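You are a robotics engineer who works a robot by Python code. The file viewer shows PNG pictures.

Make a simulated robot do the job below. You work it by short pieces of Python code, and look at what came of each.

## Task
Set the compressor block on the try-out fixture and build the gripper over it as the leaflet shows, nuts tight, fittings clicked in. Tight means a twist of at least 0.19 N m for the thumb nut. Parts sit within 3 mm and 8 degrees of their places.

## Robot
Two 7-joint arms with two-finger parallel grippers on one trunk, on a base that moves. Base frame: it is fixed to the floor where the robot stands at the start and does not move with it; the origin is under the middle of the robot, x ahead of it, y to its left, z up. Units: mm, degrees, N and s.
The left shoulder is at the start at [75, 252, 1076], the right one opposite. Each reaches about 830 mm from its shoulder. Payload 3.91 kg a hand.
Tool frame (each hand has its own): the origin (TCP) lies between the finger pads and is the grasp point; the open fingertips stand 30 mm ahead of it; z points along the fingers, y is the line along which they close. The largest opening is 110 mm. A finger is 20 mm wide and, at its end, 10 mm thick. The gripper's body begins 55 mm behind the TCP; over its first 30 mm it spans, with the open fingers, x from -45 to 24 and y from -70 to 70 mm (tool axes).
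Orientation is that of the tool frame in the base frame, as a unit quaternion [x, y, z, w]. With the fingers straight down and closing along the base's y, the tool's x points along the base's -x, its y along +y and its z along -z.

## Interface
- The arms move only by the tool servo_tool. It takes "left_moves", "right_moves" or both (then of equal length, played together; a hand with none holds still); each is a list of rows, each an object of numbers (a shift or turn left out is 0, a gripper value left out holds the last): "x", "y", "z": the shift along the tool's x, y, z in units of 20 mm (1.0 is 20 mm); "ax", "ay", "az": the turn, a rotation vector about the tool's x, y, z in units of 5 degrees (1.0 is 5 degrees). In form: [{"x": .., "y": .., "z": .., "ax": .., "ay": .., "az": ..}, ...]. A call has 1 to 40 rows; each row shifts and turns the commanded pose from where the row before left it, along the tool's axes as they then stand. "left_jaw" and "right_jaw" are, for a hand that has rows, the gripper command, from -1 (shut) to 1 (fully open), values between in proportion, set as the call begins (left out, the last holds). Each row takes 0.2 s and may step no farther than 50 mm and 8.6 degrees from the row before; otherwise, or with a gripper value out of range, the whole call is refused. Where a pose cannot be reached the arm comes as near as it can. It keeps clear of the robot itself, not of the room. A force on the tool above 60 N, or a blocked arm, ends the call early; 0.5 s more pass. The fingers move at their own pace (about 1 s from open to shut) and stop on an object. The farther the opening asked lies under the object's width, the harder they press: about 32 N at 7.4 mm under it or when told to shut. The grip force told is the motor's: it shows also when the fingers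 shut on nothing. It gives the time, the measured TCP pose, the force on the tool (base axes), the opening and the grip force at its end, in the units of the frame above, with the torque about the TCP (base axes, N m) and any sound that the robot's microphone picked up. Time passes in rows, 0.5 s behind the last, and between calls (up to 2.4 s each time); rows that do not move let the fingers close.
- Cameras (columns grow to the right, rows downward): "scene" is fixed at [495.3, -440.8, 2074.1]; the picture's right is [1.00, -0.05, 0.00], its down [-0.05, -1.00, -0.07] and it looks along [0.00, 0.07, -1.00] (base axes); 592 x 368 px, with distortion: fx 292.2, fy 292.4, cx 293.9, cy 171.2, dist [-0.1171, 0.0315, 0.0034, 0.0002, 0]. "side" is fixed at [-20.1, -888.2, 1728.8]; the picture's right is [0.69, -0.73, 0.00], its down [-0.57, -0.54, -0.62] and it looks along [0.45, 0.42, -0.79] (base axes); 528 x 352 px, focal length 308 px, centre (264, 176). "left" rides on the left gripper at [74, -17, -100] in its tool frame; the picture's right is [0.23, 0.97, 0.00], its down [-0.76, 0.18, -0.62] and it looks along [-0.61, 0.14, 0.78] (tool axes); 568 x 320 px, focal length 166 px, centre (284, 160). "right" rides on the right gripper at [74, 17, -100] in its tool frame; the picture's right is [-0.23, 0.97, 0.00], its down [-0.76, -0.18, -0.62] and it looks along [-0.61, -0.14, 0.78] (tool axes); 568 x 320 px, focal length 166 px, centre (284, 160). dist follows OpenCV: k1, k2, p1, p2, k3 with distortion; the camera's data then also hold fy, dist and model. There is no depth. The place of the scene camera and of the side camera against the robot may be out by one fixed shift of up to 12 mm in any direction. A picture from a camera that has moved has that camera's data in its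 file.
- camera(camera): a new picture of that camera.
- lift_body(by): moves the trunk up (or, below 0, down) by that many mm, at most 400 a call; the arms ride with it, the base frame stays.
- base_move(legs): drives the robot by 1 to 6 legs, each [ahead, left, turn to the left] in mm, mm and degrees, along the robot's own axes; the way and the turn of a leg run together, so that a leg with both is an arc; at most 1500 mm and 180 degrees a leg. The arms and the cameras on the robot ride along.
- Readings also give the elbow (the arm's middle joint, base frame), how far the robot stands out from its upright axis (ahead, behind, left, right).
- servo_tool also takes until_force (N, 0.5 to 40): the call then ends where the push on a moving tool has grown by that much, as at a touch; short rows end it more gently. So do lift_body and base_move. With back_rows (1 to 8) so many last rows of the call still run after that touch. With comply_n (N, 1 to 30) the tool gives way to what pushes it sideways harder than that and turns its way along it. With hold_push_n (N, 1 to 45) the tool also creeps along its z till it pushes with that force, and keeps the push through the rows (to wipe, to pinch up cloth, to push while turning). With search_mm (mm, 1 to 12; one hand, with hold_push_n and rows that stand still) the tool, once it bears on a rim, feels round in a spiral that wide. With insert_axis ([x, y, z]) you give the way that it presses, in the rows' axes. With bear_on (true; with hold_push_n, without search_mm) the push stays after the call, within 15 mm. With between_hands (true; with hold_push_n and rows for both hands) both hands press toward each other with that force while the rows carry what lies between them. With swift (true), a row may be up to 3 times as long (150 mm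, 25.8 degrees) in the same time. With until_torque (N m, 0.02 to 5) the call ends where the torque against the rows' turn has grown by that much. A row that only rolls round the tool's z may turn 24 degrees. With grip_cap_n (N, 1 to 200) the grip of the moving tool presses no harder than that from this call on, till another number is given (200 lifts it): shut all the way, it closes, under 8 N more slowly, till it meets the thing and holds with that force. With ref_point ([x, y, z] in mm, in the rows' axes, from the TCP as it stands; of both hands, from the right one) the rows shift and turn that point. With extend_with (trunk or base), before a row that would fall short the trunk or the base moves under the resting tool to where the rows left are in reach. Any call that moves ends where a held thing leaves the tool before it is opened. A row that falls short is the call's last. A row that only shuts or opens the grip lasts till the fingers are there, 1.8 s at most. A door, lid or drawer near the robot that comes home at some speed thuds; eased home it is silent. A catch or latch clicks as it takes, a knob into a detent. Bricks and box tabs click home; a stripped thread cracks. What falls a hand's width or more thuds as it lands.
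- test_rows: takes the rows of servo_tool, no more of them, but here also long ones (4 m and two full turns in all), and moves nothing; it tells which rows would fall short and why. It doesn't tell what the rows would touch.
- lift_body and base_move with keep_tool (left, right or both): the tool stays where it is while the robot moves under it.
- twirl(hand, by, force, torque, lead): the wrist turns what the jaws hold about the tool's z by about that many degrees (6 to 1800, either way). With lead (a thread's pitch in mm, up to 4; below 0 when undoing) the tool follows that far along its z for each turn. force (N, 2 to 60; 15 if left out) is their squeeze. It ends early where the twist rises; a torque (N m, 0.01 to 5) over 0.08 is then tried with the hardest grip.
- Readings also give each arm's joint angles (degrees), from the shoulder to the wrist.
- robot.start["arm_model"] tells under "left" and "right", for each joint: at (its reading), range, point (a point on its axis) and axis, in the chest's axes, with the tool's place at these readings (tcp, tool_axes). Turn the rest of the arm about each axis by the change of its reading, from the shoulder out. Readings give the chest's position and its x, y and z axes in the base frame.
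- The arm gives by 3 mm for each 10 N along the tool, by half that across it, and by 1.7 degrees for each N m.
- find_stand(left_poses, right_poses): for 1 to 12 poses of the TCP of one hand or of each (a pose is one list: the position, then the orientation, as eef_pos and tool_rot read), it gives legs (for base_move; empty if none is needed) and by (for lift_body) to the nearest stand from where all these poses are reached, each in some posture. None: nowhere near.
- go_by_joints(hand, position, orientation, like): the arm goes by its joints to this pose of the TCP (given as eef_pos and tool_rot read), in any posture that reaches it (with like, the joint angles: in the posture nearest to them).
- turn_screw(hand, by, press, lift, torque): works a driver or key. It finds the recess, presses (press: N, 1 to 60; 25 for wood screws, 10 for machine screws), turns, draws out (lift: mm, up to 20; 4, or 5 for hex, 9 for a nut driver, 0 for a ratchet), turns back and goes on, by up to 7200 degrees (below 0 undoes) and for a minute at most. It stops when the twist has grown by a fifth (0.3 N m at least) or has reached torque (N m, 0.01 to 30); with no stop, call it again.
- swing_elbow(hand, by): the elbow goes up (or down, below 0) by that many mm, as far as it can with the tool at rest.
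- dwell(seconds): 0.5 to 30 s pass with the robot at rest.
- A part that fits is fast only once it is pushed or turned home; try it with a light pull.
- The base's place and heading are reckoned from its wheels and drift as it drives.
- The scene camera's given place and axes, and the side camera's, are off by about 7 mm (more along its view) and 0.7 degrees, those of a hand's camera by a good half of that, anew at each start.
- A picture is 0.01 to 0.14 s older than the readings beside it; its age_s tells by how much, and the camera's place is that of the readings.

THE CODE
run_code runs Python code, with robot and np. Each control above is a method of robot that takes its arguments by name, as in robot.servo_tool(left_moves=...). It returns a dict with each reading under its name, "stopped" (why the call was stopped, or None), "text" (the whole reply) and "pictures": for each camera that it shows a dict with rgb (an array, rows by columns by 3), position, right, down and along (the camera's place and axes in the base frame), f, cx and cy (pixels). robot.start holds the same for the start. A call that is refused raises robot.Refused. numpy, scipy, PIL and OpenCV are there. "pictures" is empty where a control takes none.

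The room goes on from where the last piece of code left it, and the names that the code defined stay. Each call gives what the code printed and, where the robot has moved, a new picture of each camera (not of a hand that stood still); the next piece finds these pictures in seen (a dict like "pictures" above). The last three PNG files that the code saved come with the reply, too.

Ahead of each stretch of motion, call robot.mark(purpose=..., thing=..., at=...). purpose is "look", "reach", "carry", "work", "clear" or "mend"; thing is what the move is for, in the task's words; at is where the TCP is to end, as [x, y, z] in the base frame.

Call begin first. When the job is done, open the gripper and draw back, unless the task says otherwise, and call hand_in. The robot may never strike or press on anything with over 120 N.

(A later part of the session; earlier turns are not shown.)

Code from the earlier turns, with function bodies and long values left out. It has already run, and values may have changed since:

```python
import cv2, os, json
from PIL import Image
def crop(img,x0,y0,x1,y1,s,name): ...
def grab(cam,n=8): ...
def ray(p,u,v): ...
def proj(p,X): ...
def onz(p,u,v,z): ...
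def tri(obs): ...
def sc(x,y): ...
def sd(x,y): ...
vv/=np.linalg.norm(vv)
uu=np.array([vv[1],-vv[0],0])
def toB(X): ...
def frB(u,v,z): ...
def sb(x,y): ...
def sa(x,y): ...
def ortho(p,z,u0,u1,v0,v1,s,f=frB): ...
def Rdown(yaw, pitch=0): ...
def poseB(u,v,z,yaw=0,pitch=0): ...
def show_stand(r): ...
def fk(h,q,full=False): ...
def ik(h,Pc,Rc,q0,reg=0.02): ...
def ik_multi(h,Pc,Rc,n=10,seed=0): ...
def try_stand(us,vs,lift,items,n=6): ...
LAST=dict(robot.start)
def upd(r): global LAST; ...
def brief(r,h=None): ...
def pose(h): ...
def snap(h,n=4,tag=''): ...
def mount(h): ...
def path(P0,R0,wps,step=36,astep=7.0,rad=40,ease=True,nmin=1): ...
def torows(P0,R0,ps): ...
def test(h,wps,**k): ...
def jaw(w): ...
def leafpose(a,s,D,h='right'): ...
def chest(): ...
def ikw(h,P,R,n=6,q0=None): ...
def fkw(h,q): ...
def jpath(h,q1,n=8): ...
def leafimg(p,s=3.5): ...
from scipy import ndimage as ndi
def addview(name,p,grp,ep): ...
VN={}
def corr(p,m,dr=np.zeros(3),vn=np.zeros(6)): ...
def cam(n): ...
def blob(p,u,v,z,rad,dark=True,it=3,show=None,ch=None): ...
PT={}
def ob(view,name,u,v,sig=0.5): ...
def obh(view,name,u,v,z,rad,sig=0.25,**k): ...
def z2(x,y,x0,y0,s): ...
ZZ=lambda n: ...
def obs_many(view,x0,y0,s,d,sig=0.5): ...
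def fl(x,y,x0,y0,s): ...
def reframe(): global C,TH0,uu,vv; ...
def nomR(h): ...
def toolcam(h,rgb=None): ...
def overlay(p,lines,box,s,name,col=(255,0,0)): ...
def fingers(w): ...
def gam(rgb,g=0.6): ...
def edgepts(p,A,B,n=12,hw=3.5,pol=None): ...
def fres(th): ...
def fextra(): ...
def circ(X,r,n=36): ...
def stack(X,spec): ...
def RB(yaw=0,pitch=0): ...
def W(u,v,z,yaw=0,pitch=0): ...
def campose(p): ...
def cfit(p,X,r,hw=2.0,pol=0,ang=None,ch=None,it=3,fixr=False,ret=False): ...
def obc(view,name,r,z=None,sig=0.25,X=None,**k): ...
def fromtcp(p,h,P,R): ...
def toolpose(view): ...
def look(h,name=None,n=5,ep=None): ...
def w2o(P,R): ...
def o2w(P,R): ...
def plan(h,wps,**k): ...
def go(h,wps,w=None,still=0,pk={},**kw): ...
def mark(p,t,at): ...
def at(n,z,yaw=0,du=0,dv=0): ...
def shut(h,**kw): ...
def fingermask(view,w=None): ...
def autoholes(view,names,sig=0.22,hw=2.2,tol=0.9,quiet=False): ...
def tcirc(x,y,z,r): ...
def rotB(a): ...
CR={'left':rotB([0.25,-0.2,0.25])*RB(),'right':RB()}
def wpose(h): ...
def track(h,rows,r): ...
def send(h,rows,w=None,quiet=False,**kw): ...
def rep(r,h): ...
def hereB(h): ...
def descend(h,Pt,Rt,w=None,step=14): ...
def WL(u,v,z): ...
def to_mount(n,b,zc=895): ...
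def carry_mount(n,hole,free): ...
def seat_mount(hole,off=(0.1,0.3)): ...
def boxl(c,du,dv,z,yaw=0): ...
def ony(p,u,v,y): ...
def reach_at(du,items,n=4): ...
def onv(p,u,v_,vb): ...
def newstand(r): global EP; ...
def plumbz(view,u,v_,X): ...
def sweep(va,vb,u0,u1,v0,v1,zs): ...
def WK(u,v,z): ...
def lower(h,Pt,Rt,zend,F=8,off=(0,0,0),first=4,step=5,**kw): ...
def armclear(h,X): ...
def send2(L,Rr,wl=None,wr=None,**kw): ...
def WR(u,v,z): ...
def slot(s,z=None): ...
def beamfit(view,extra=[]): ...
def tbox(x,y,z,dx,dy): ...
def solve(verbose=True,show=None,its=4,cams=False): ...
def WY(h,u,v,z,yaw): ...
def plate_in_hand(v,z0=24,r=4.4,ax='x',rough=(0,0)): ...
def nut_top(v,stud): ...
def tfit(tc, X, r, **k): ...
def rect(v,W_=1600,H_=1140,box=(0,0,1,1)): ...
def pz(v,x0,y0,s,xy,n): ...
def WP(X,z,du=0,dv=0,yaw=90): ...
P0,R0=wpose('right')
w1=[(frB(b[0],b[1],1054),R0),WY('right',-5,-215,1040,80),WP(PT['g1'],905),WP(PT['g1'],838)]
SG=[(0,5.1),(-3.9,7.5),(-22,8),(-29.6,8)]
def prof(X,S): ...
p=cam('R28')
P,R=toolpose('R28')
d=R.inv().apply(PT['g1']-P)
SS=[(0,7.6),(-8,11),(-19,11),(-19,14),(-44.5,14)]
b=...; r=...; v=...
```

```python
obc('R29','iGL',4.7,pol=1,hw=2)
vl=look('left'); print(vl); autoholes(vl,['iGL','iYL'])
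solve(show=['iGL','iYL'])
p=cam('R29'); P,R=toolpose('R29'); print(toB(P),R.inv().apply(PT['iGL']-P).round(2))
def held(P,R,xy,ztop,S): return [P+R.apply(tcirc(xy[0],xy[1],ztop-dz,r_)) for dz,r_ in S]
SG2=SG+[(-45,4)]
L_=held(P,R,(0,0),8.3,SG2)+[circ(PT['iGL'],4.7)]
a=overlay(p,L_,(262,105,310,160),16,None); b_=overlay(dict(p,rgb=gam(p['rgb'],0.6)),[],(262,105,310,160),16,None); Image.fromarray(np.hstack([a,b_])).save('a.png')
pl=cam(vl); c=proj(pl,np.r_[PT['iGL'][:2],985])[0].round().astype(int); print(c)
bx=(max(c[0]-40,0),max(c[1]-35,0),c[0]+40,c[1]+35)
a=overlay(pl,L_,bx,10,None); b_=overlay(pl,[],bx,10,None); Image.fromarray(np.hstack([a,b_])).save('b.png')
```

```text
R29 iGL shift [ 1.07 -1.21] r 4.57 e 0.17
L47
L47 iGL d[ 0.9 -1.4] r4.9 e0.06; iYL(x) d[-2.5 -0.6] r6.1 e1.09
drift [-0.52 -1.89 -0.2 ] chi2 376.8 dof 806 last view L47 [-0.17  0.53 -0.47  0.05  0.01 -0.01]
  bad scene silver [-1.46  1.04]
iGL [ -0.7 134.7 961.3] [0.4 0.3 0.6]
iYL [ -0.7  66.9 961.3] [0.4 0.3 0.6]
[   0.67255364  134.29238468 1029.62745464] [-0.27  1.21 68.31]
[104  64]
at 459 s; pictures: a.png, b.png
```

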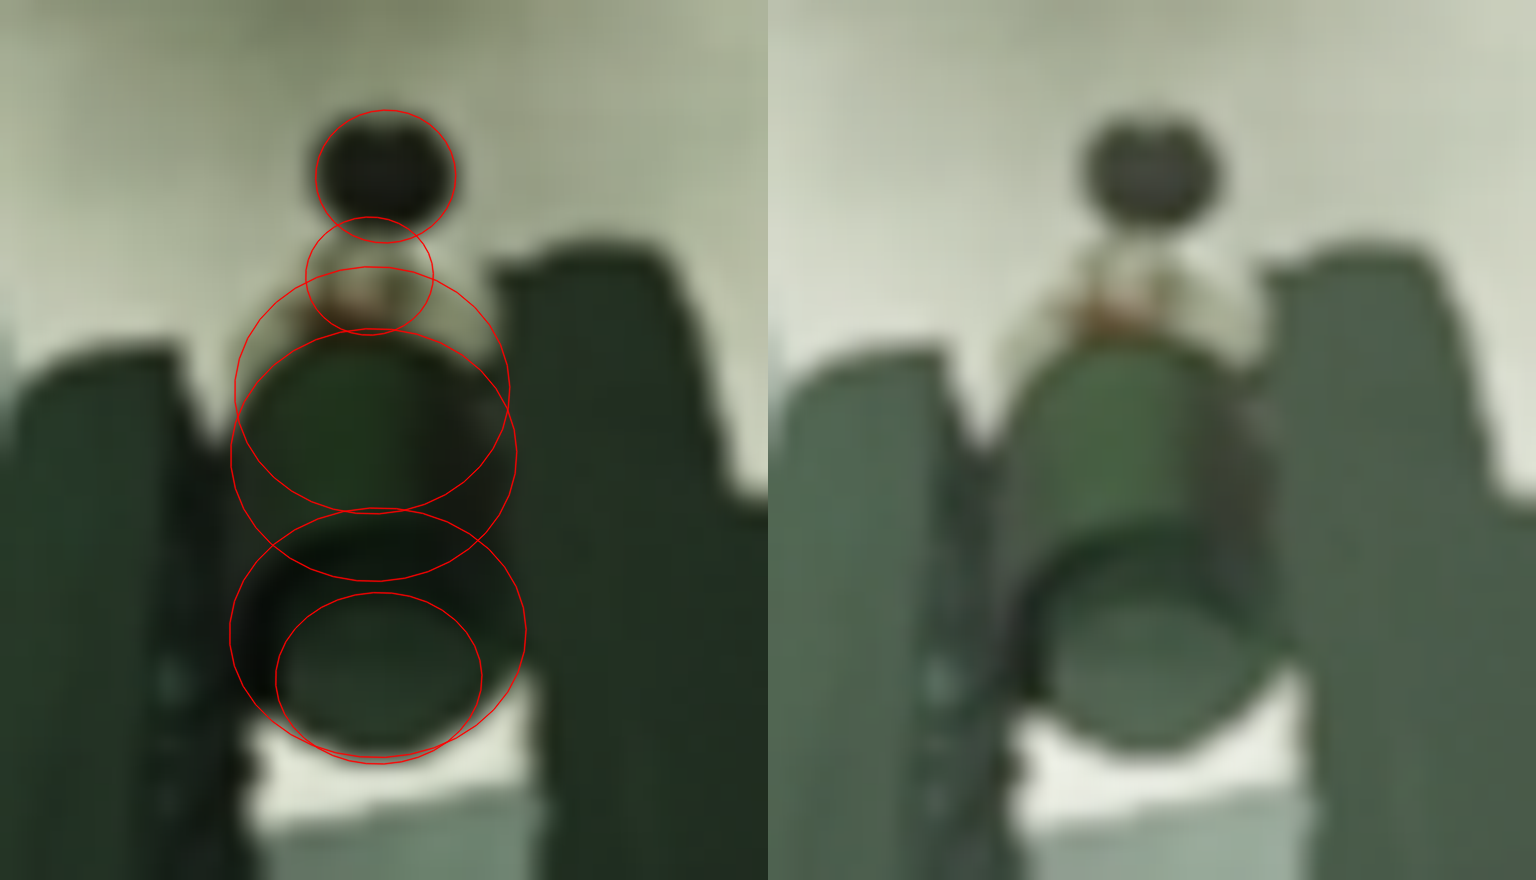

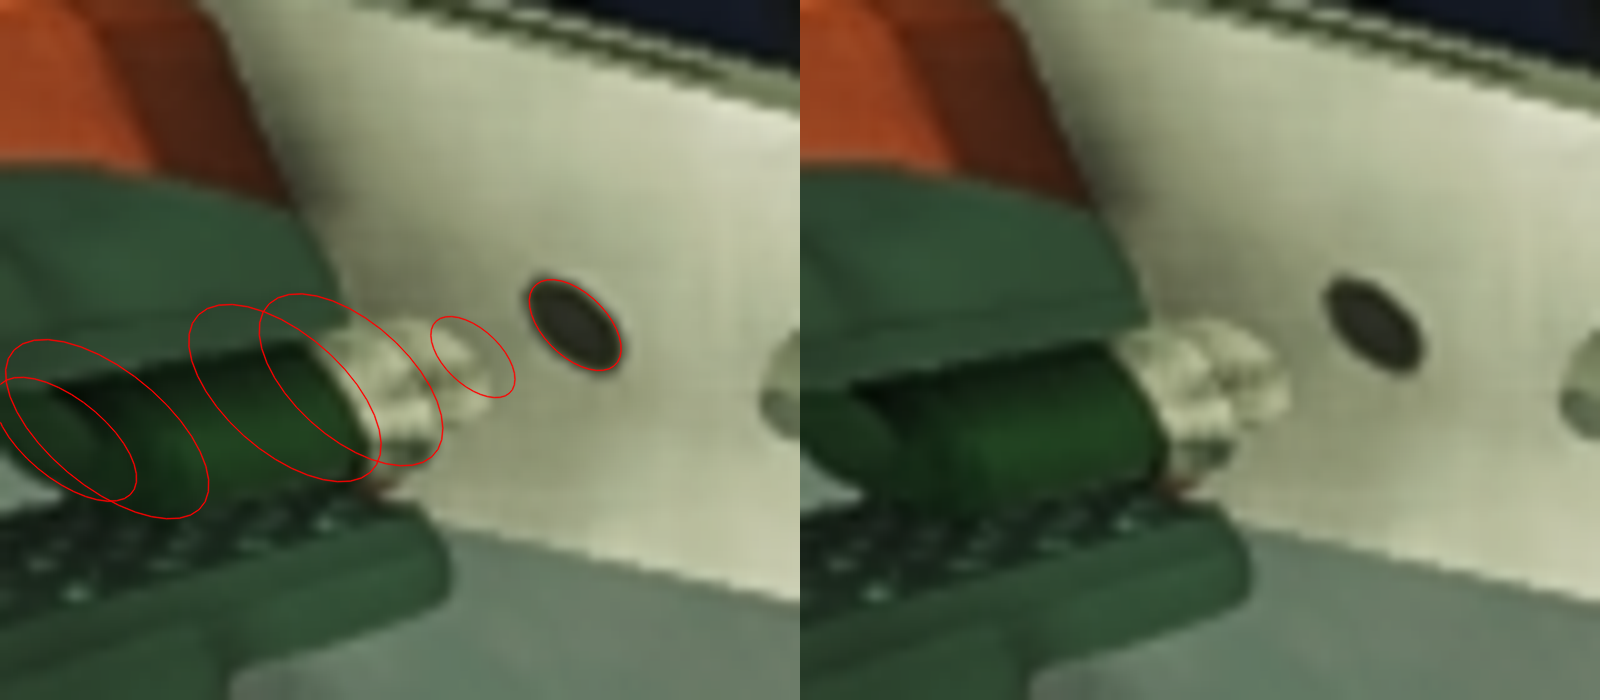

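```python
r=lower('right',PT['iGL'],CR['right'],994,F=6,off=(0,-0.45,50),first=6,step=3.0)
print(r['stopped'])
v=look('right'); autoholes(v,['iYL']); vl=look('left'); solve(show=['iGL'])
p=cam(v); P,R=toolpose(v); print(toB(P),R.inv().apply(PT['iGL']-P).round(2))
pl=cam(vl); L_=prof(PT['iGL']+[0,0,29.6],SG); bx=(70,30,150,100)
a=overlay(pl,L_,bx,10,None); b_=overlay(pl,[],bx,10,None); Image.fromarray(np.hstack([a,b_])).save('b.png')
```

```text
t461.3 right B[  -0.3  135.3 1001.8] rot[ 0.3  0.  90.1] F[ 0.4 -0.5 -2. ] T[ 0.01 -0.02  0.01] w15.3 g32.0 q[ 86 -12 -87  77  77 -92  -2] elb[ -40. -170. 1186.] stop:stopped in row 11 (right hand): the force on the tool changed by as much as was asked; the
stopped in row 11 (right hand): the force on the tool changed by as much as was asked; the commanded pose now lies on the row's line, as far along as the tool got
R30 iYL d[-0.1  0.2] r6.0 e0.05
drift [-0.53 -1.9  -0.2 ] chi2 376.9 dof 808 last view R30 [ 0.   -0.19  0.   -0.01 -0.   -0.  ]
  bad scene silver [-1.46  1.04]
iGL [ -0.7 134.7 961.3] [0.4 0.3 0.6]
[  -0.90828787  135.00397289 1002.65129526] [ 0.38 -0.34 41.32]
at 461 s; pictures: scene, right, side, b.png
```

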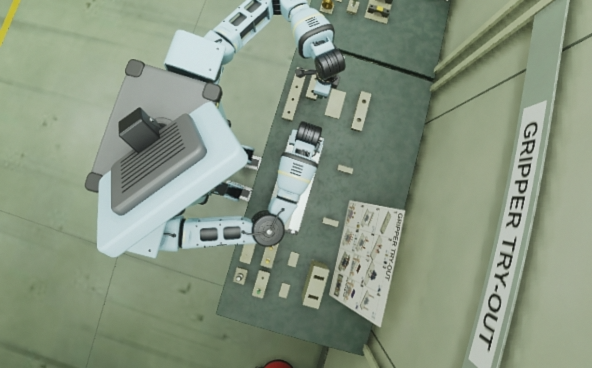

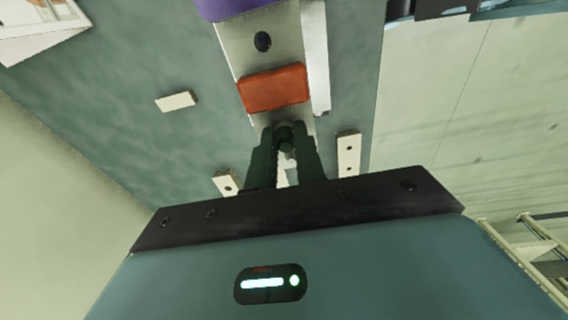

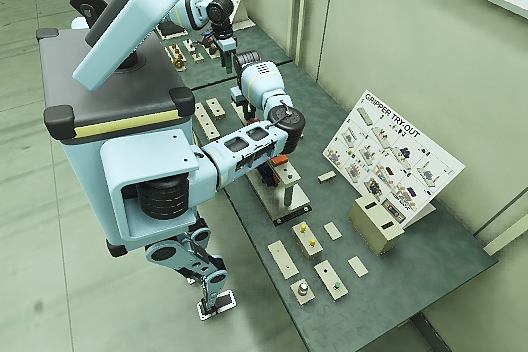

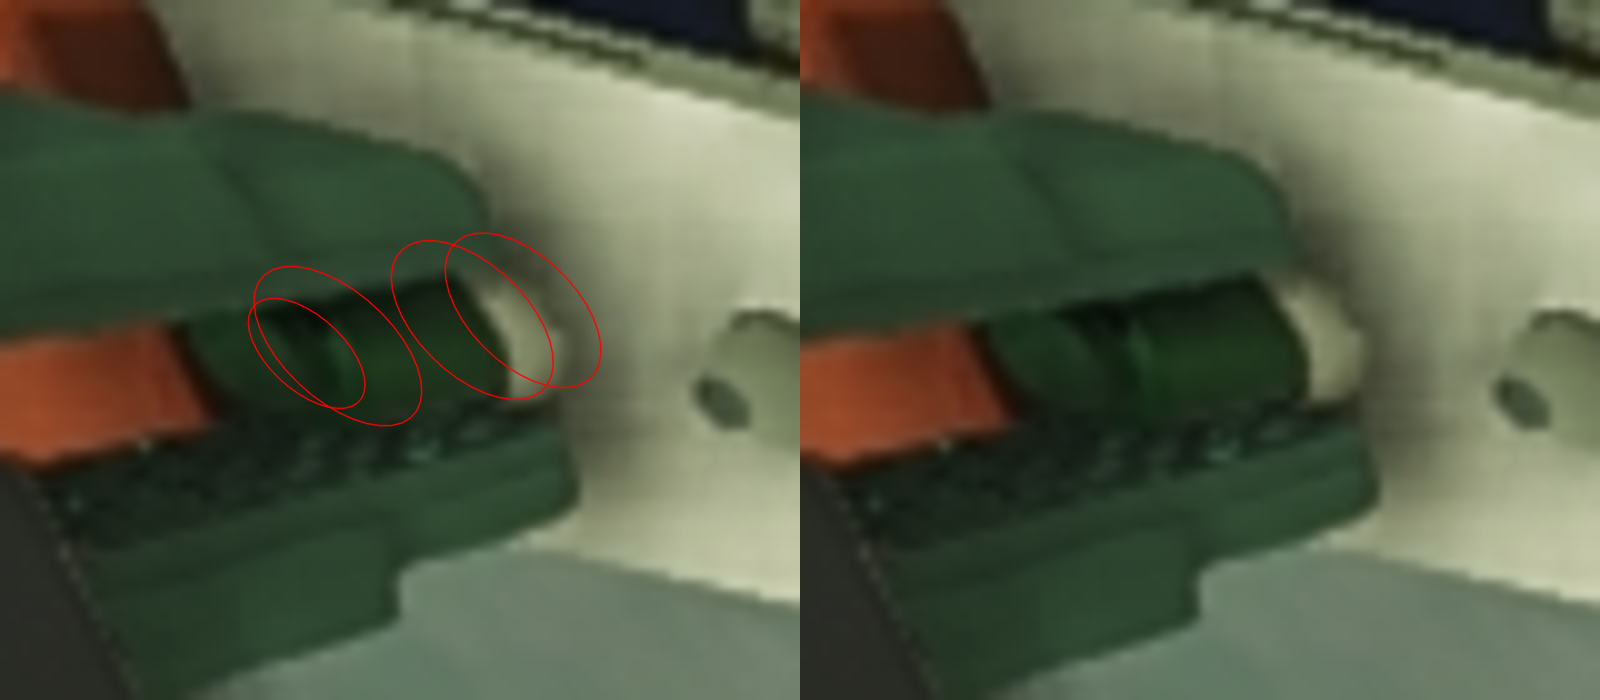

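```python
mark('work','green fitting',np.r_[PT['iGL'][:2],998])
r=send('right',[dict(z=0.1)]*9,until_force=30)
print(r['stopped'])
v=look('right'); autoholes(v,['iYL']); vl=look('left'); solve(show=['iGL'])
p=cam(v); P,R=toolpose(v); print(toB(P),R.inv().apply(PT['iGL']-P).round(2))
pl=cam(vl); L_=prof(PT['iGL']+[0,0,29.6],SG); bx=(70,30,150,100)
a=overlay(pl,L_,bx,10,None); b_=overlay(dict(pl,rgb=gam(pl['rgb'],0.6)),[],bx,10,None); Image.fromarray(np.hstack([a,b_])).save('b.png')
```

```text
t463.4 right B[ -0.8 135.5 996.2] rot[ 0.1 -0.1 90.1] F[-1.4 -4.9 26.9] T[-0.13  0.04  0.03] w15.4 g32.1 q[ 85 -12 -88  76  76 -92  -3] elb[ -43. -170. 1184.] stop:
   >> ['heard: snap']
None
R31 iYL d[-0.3  1. ] r6.0 e0.03
drift [-0.55 -1.91 -0.2 ] chi2 378.8 dof 810 last view R31 [-0.   -0.88  0.   -0.03  0.   -0.  ]
  bad scene silver [-1.46  1.04]
iGL [ -0.7 134.8 961.4] [0.4 0.3 0.6]
[ -0.8113402  135.23781242 996.72634188] [ 0.63 -0.06 35.36]
at 463 s; pictures: scene, right, side, b.png
```

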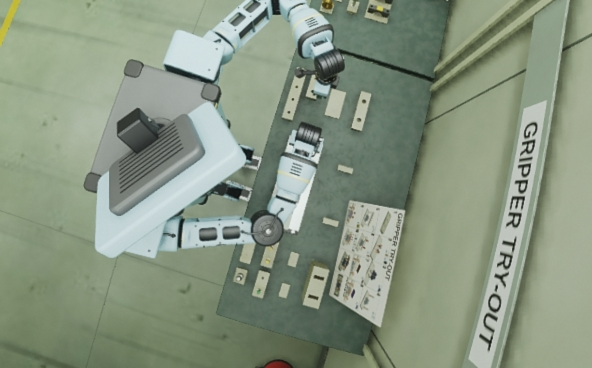

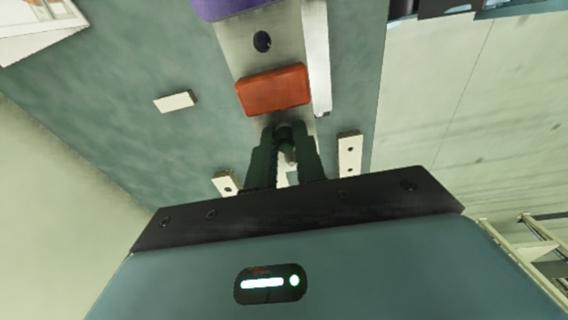

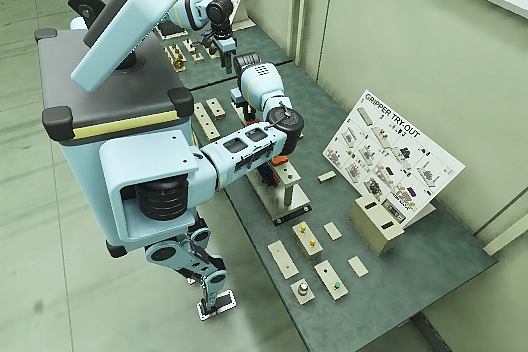

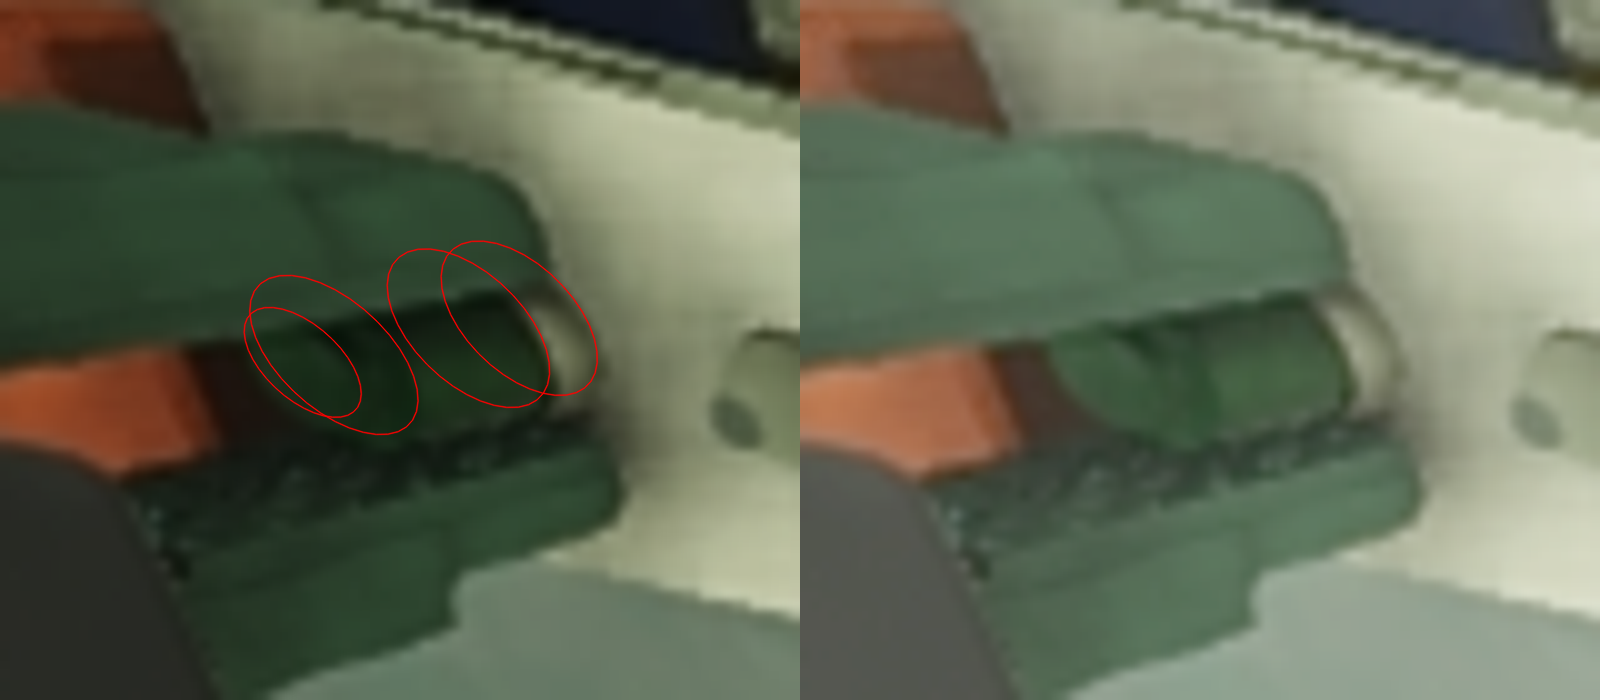

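```python
F0=r['right_contact_force'][2]
r=send('right',[dict(z=-0.25),dict(z=-0.2)]+[dict(z=-0.04)]*9,until_force=F0+3)
print(r['stopped'])
v=look('right'); autoholes(v,['iYL']); vl=look('left'); solve(show=['iGL'])
p=cam(v); P,R=toolpose(v); print(toB(P),R.inv().apply(PT['iGL']-P).round(2))
pl=cam(vl); L_=prof(PT['iGL']+[0,0,29.6],SG); bx=(70,30,150,100)
a=overlay(pl,L_,bx,10,None); b_=overlay(dict(pl,rgb=gam(pl['rgb'],0.6)),[],bx,10,None); Image.fromarray(np.hstack([a,b_])).save('b.png')
```

```text
t465.8 right B[ -0.8 134.8 998.7] rot[ 0.2  0.2 90.1] F[-0.5 -0.1 -7. ] T[ 0.03 -0.01  0.04] w15.3 g31.2 q[ 85 -12 -87  77  76 -92  -2] elb[ -41. -169. 1186.] stop:
None
R32 iYL d[0.9 1.2] r6.1 e0.03
drift [-0.57 -1.92 -0.2 ] chi2 382.6 dof 812 last view R32 [-1.05 -0.68 -0.11 -0.02  0.03 -0.  ]
  bad scene silver [-1.46  1.04]
iGL [ -0.7 134.8 961.4] [0.4 0.3 0.6]
[ -0.6729262  135.38522423 999.25409248] [ 0.69 -0.01 37.85]
at 466 s; pictures: scene, side, b.png
```

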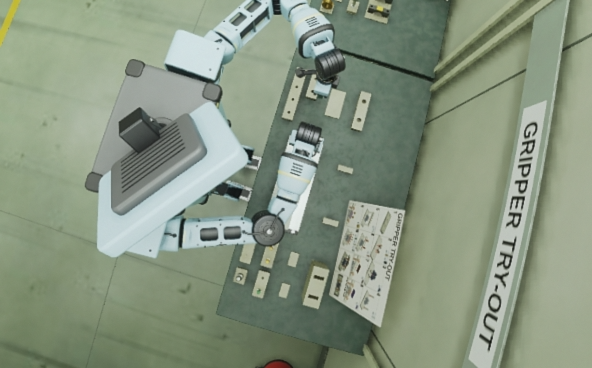

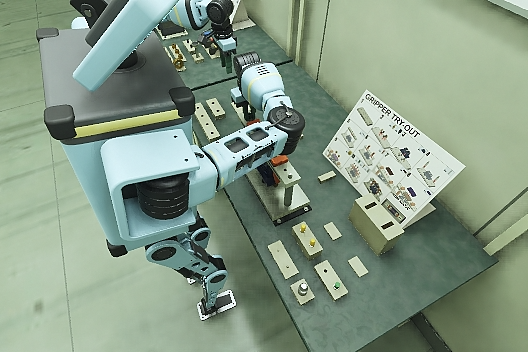

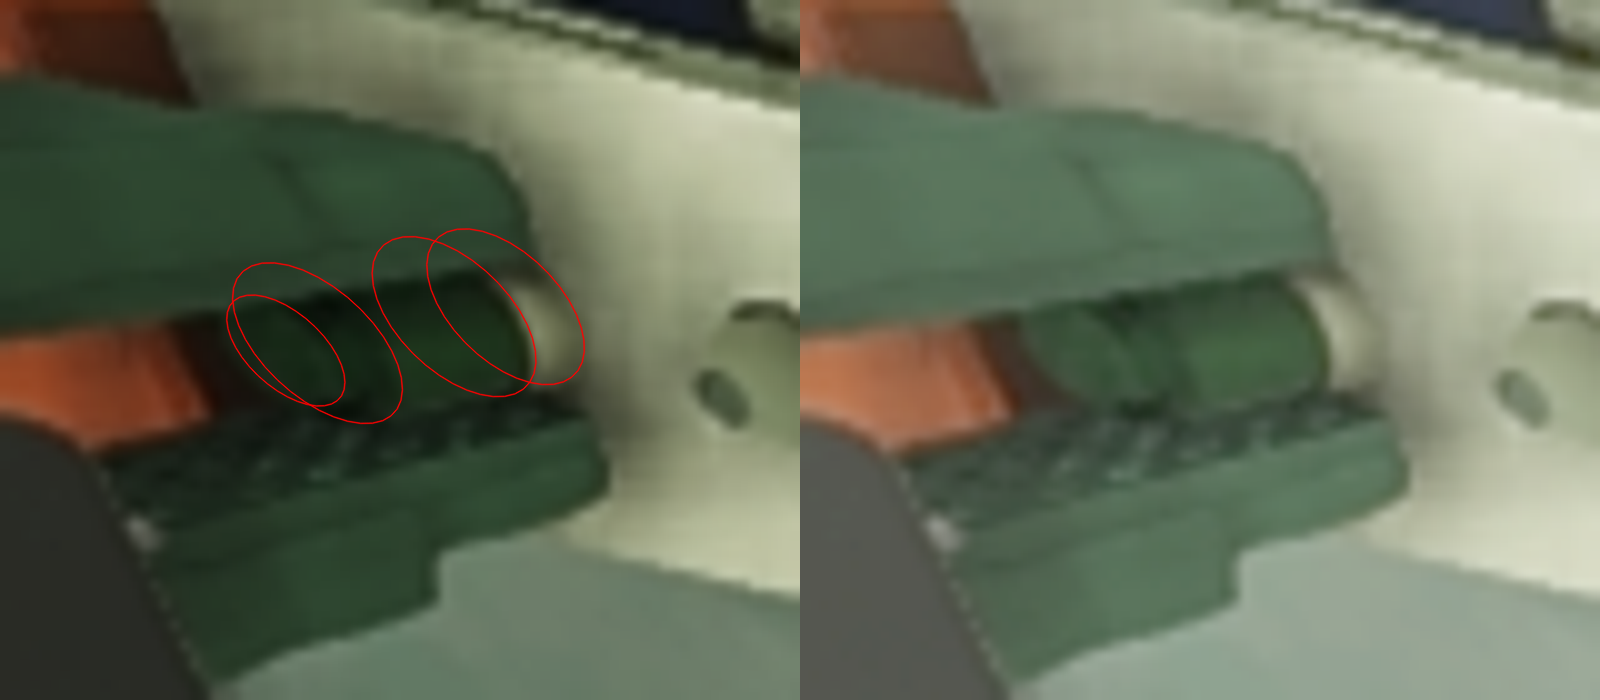

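```python
def leave(wps,w,h='right'):
    Fz=LAST[h+'_contact_force'][2]; dz=float(np.clip(-Fz*0.45/20,-0.3,0.3))
    rows=[dict(z=dz),{}]+plan(h,wps)
    t=robot.test_rows(**{h+'_moves':[x if x else dict(x=0.0) for x in rows]}); print(len(rows),t['text'])
    assert 'every row' in t['text']
    return rows
def top_in_tool(v,name,r_,ch,pol=-1):
    p=cam(v); P,R=toolpose(v); return R.inv().apply(PT[name]-P)
b=hereB('right')
wps=[WY('right',b[0],b[1],1052,90),WY('right',-5,-215,1048,90),WP(PT['g2'],905),WP(PT['g2'],838)]
rows=leave(wps,36)
mark('clear','green fitting',frB(b[0],b[1],1040))
r=send('right',rows[:4],w=36,quiet=True) if False else None
mark('reach','green fitting',np.r_[PT['g2'][:2],838])
r=send('right',rows,w=36)
v=look('right'); p=cam(v); P,R=toolpose(v); print(v,toB(P),R.inv().apply(PT['g2']-P).round(1))
overlay(p,prof(PT['g2'],SG),(250,100,320,170),12,'a.png');
vl=look('left'); autoholes(vl,['iYL']); pl=cam(vl)
L_=prof(PT['iGL']+[0,0,29.6],SG)+[circ(PT['tL'],3)]; bx=(70,30,170,100)
a=overlay(pl,L_,bx,8,None); b_=overlay(dict(pl,rgb=gam(pl['rgb'],0.7)),[],bx,8,None); Image.fromarray(np.hstack([a,b_])).save('b.png')
```

```text
25 every row is in reach
t471.4 right B[ -16.9 -484.1  836.6] rot[ 0.2  0.2 90.1] F[ 0.  -0.3  0.1] T[ 0.01 -0.02  0.03] w36.2 g0.0 q[ 64  75 -90  98  75 -59 -62] elb[-258. -581. 1190.] stop:
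R33 [ -17.6068224  -483.81072405  836.29618576] [ 1.3 -2.3  6.6]
L51 iYL(x) d[-0.4  0.4] r6.7 e0.76
at 471 s; pictures: scene, right, side, a.png, b.png
```

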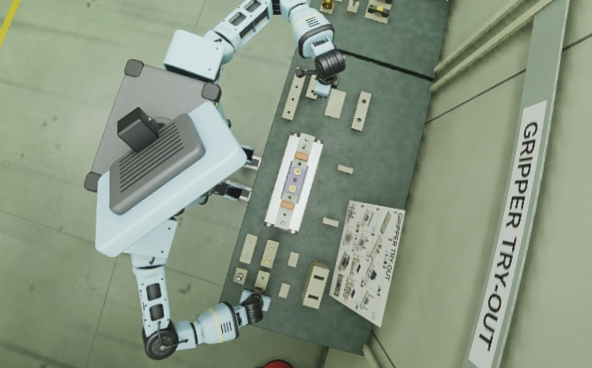

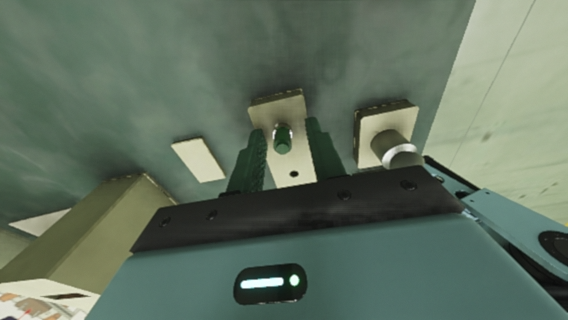

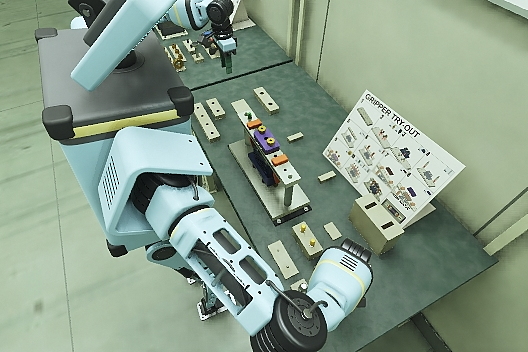

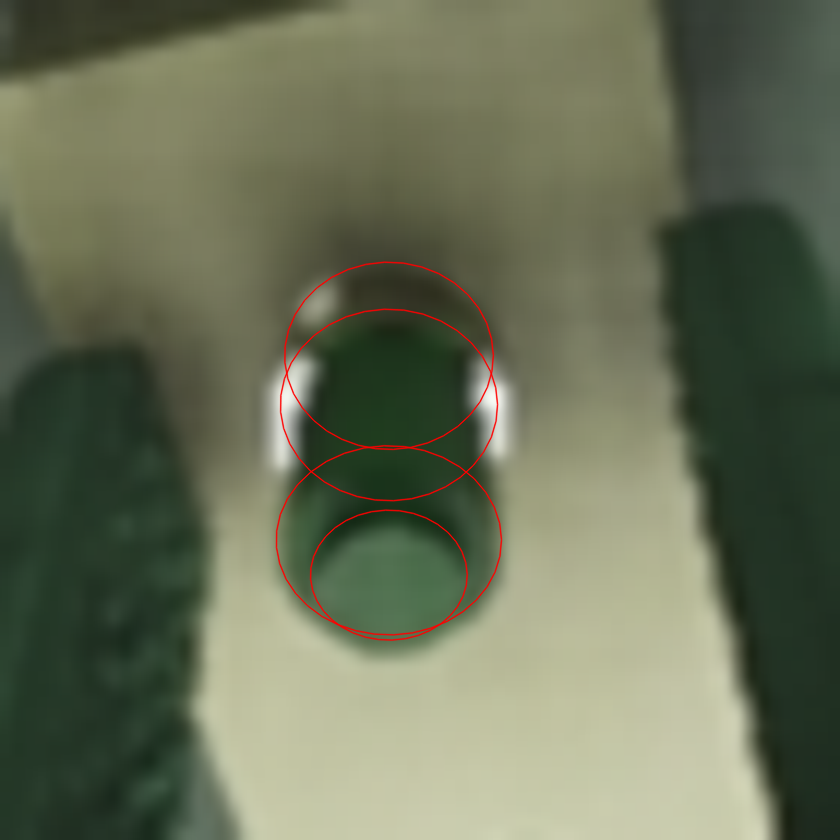

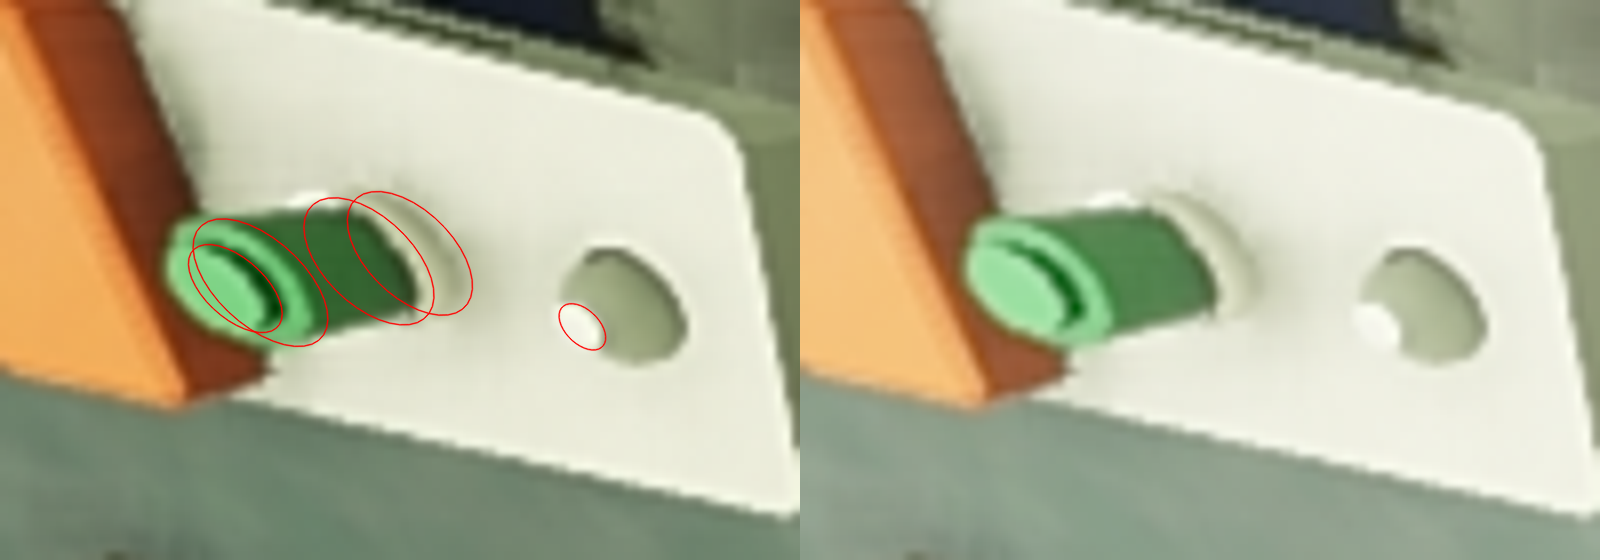

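```python
def warpz(v,z,u0,u1,v0,v1,s=10,g=0.8):
    p=cam(v); a,b=np.meshgrid(np.arange(v0,v1,1/s),np.arange(u0,u1,1/s))
    X=frB(0,0,z)[None,None]+b[...,None]*uu+a[...,None]*vv
    px=proj(p,X.reshape(-1,3)).reshape(*a.shape,2).astype(np.float32)
    return cv2.remap(gam(p['rgb'],g),px[...,0],px[...,1],cv2.INTER_CUBIC)
ims=[warpz(v,961.3,-40,40,100,200,8) for v in ['L47','L49','L50','L51']]
Image.fromarray(np.vstack([np.hstack(ims[:2]),np.hstack(ims[2:])])).save('a.png')
for v in ['L46','L47','L48','L49','L50','L51']: print(v,toB(cam(v)['position']).round(1),VN.get(v))
crop(gam(cam('L51')['rgb'],0.9),0,0,300,200,5,'b.png'); crop(gam(cam('L47')['rgb'],0.9),0,0,300,200,5,'c.png')
```

```text
L46 [ -42.3   96.  1121.8] [ 0.133271    0.04013306  0.22830872 -0.00170099 -0.00609064  0.01306989]
L47 [ -73.3  319.1 1188.9] [-0.11114491  0.56565027 -0.49690045  0.05174844  0.00692803 -0.00368836]
L48 [ -73.1  318.6 1189.4] None
L49 [ -73.8  318.3 1189. ] None
L50 [ -73.3  319.3 1188.1] None
L51 [ -73.5  319.5 1188.5] None
at 471 s; pictures: a.png, b.png, c.png
```

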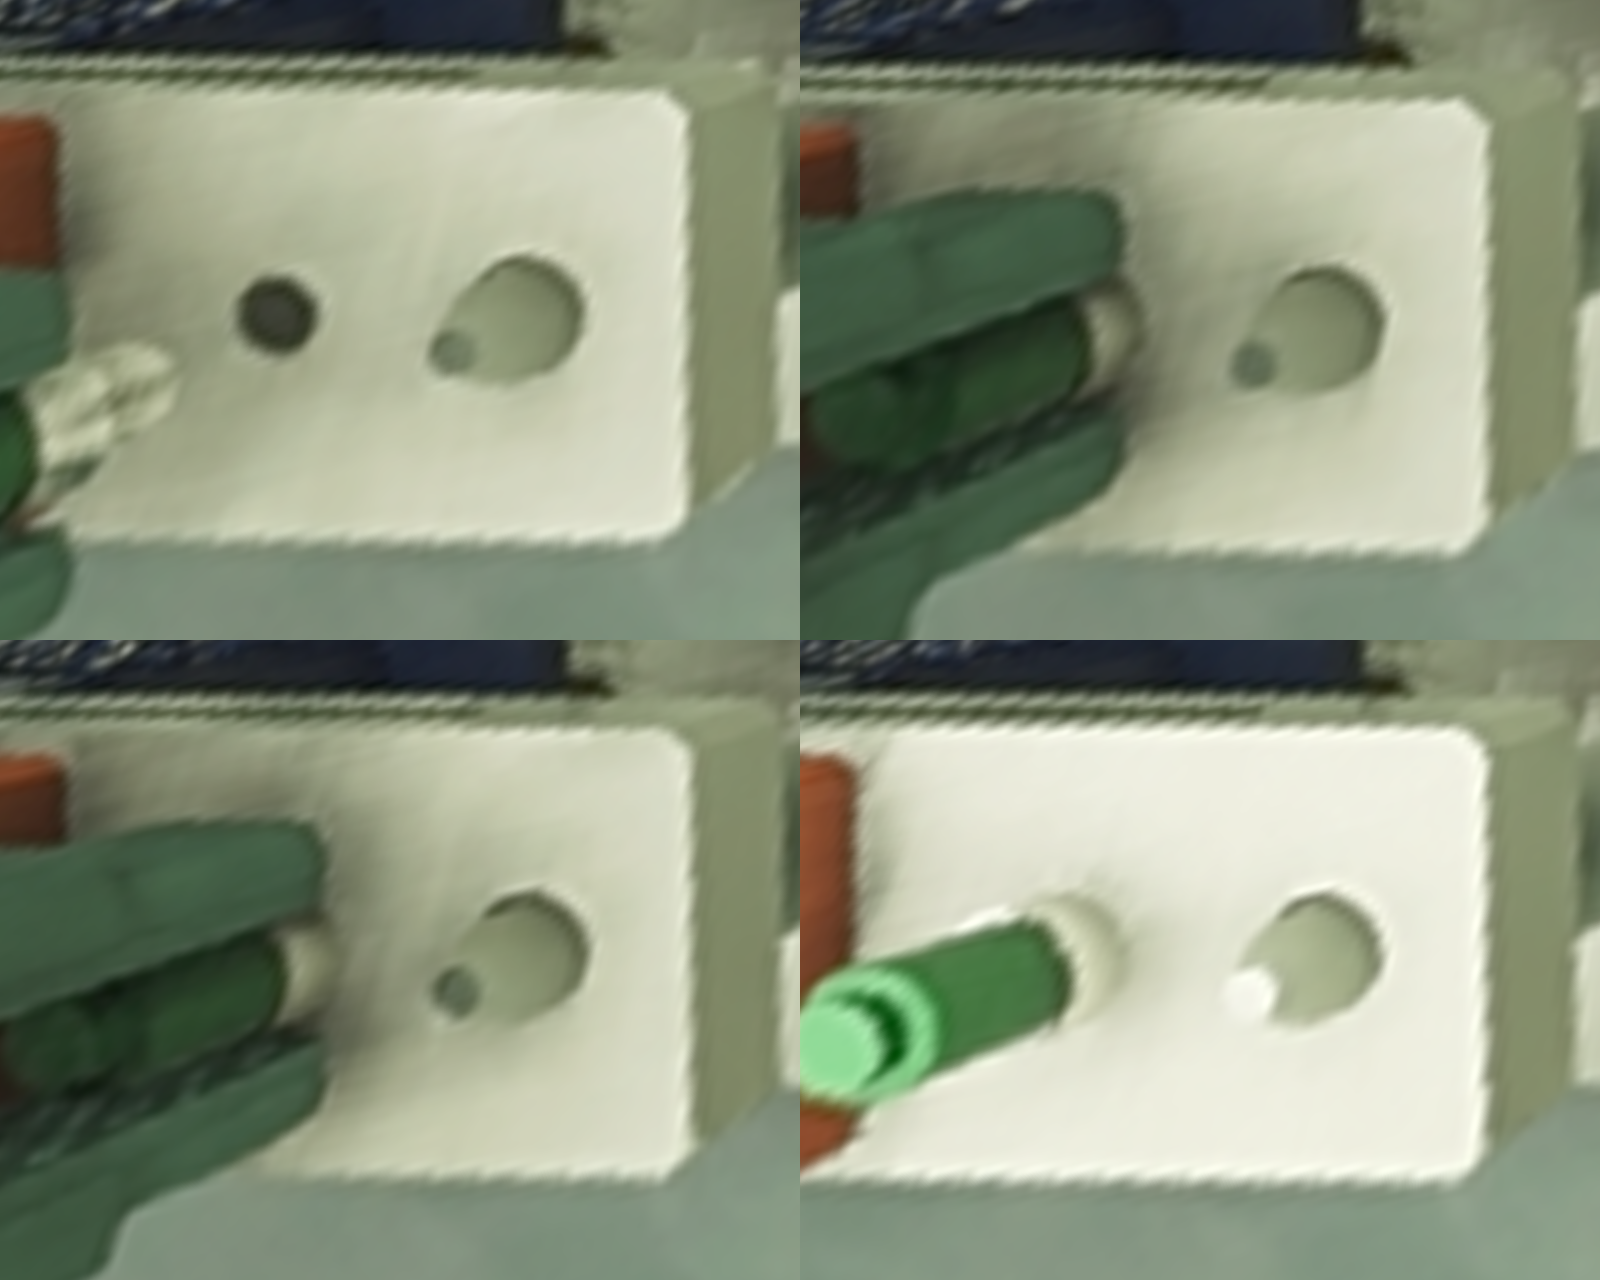

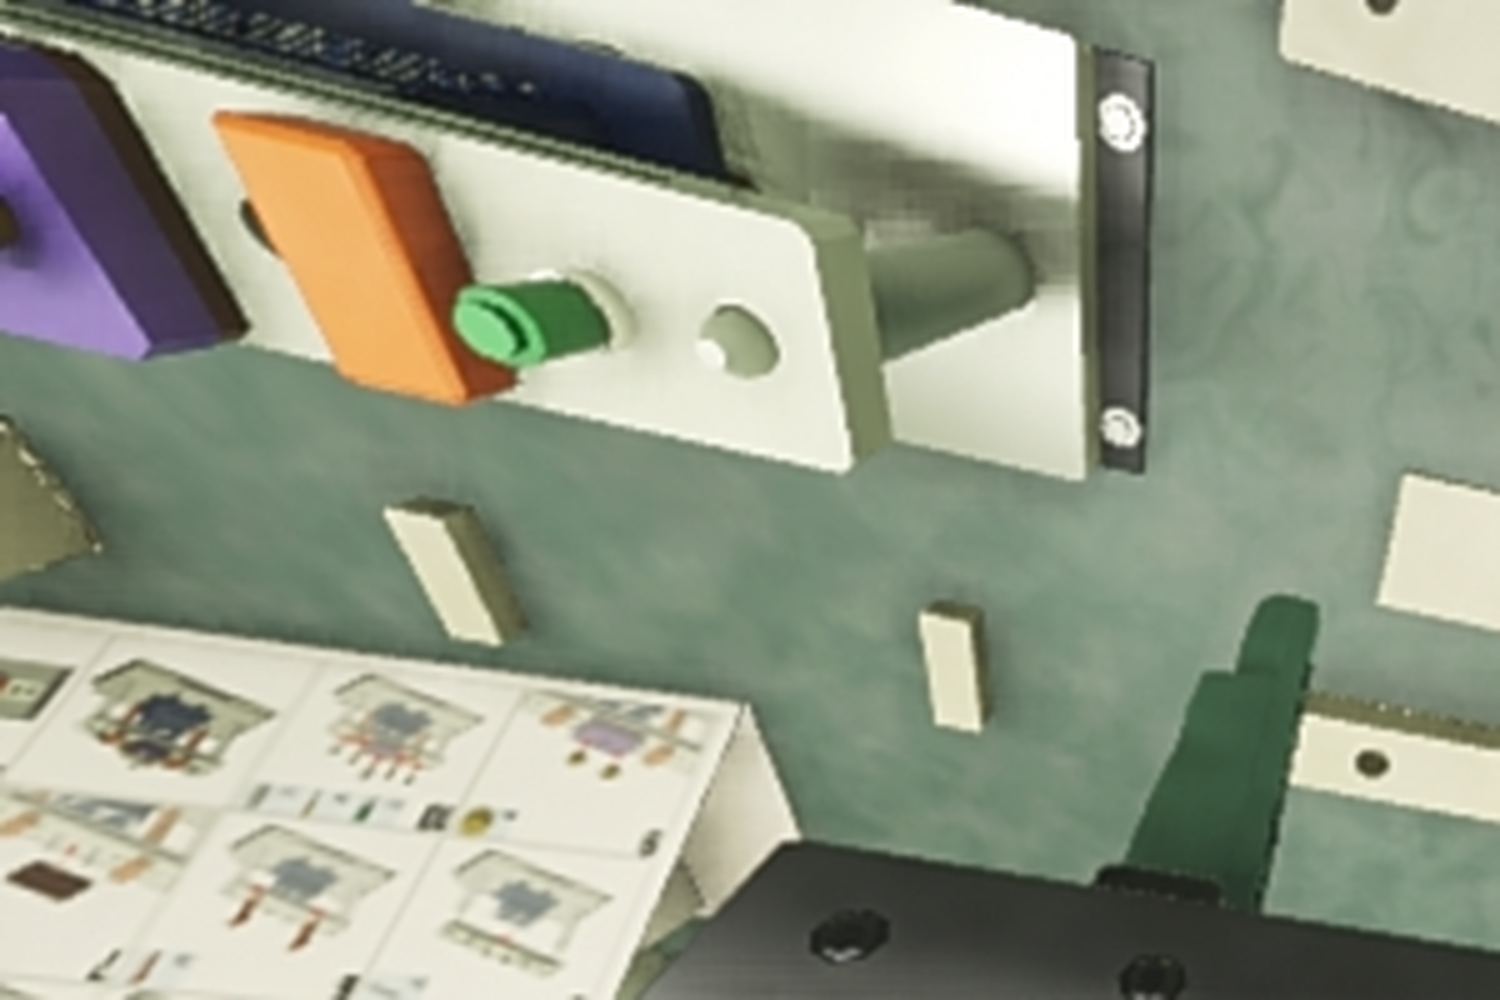

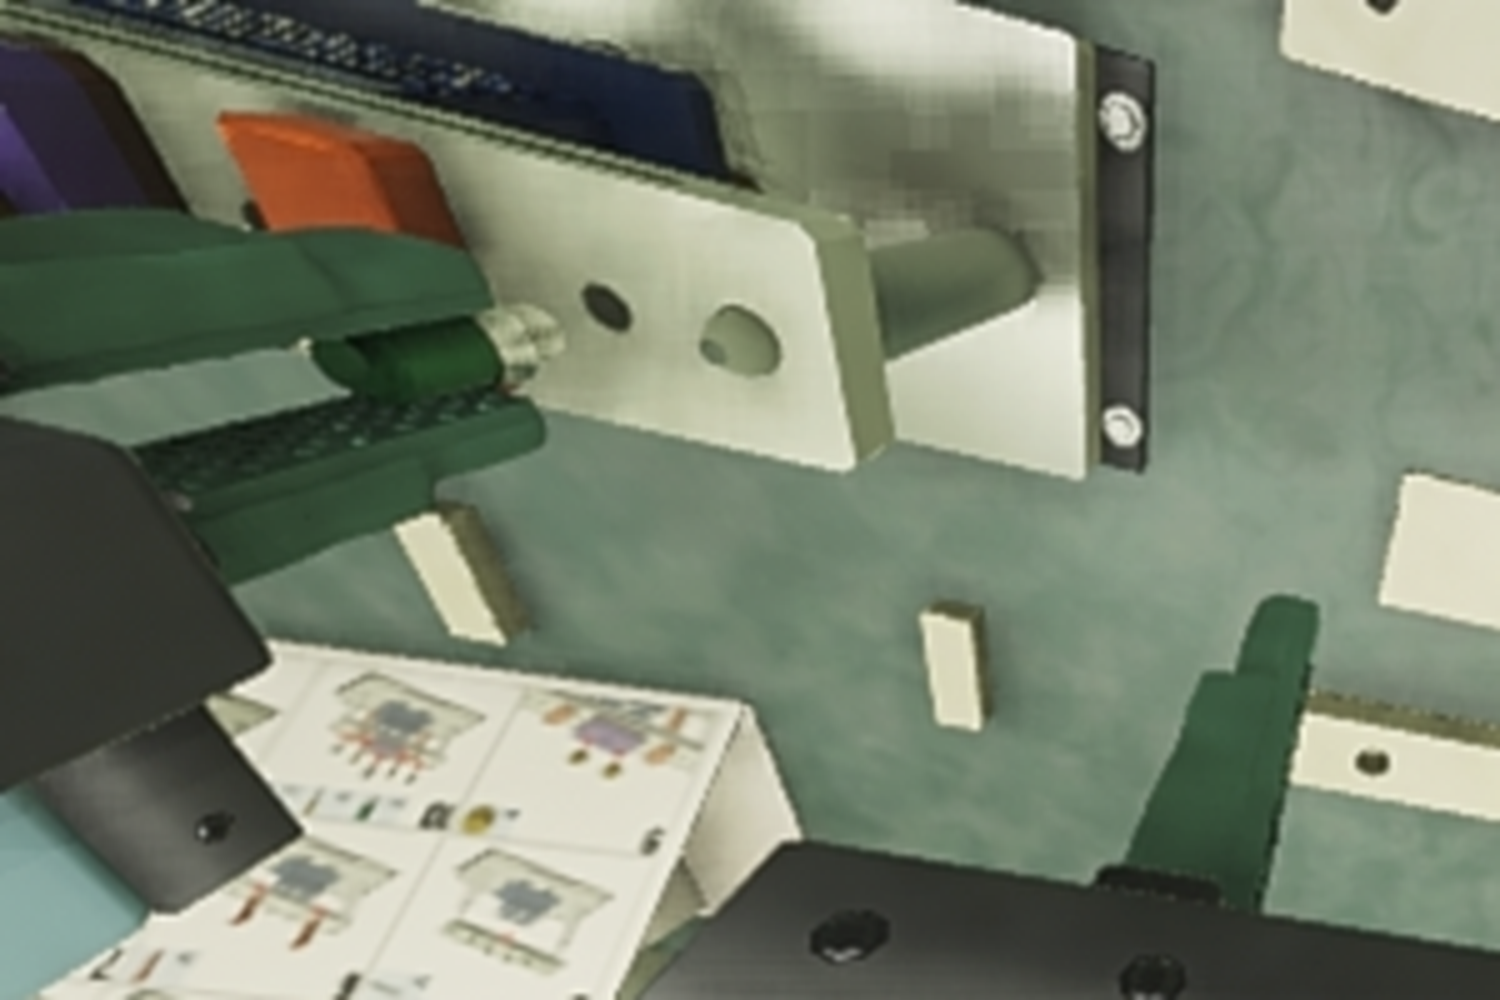

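```python
def align(ref,v,box):
    x0,y0,x1,y1=box
    a=cam(ref)['rgb'].astype(np.float32).mean(2); b=cam(v)['rgb'].astype(np.float32).mean(2)
    hp=lambda g: (ndi.gaussian_filter(np.log(g+8),0.6)-ndi.gaussian_filter(np.log(g+8),3)).astype(np.float32)
    M=np.eye(2,3,dtype=np.float32); cc,M=cv2.findTransformECC(hp(a)[y0:y1,x0:x1],hp(b)[y0:y1,x0:x1],M,cv2.MOTION_TRANSLATION,(3,100,1e-5),None,1)
    return M[:,2],cc
outs=[]
for v in ['L48','L49','L50','L51']:
    t,cc=align('L47',v,(136,40,182,100)); print(v,t,cc)
    im=cv2.warpAffine(cam(v)['rgb'],np.float32([[12,0,-(80+t[0])*12+5.5],[0,12,-(48+t[1])*12+5.5]]),(960,340),flags=cv2.INTER_CUBIC)
    im=gam(im,0.6)
    pl=dict(cam('L47'))
    for L_ in prof(PT['iGL']+[0,0,29.6],SG):
        px=(proj(pl,L_)-[80,48])*12+5.5; cv2.polylines(im,[(px*16).round().astype(np.int32)],False,(255,0,0),1,cv2.LINE_AA,4)
    outs.append(im)
Image.fromarray(np.vstack(outs)).save('a.png')
ims=[overlay(dict(cam(v),rgb=gam(cam(v)['rgb'],0.5)),held(*toolpose(v),(0,-0.45),8.3,SG[:1]),(268,110,302,160),12,None) for v in ['R29','R30','R31','R32']]
Image.fromarray(np.hstack(ims)).save('b.png')
```

```text
L48 [-0.30879182 -0.05859055] 0.9816804262789107
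L49 [0.7014409 1.5381454] 0.9621234763895185
L50 [-0.30056047 -0.76297927] 0.9711353730343073
L51 [-0.43516442  0.07365791] 0.9155793474308984
at 471 s; pictures: a.png, b.png
```

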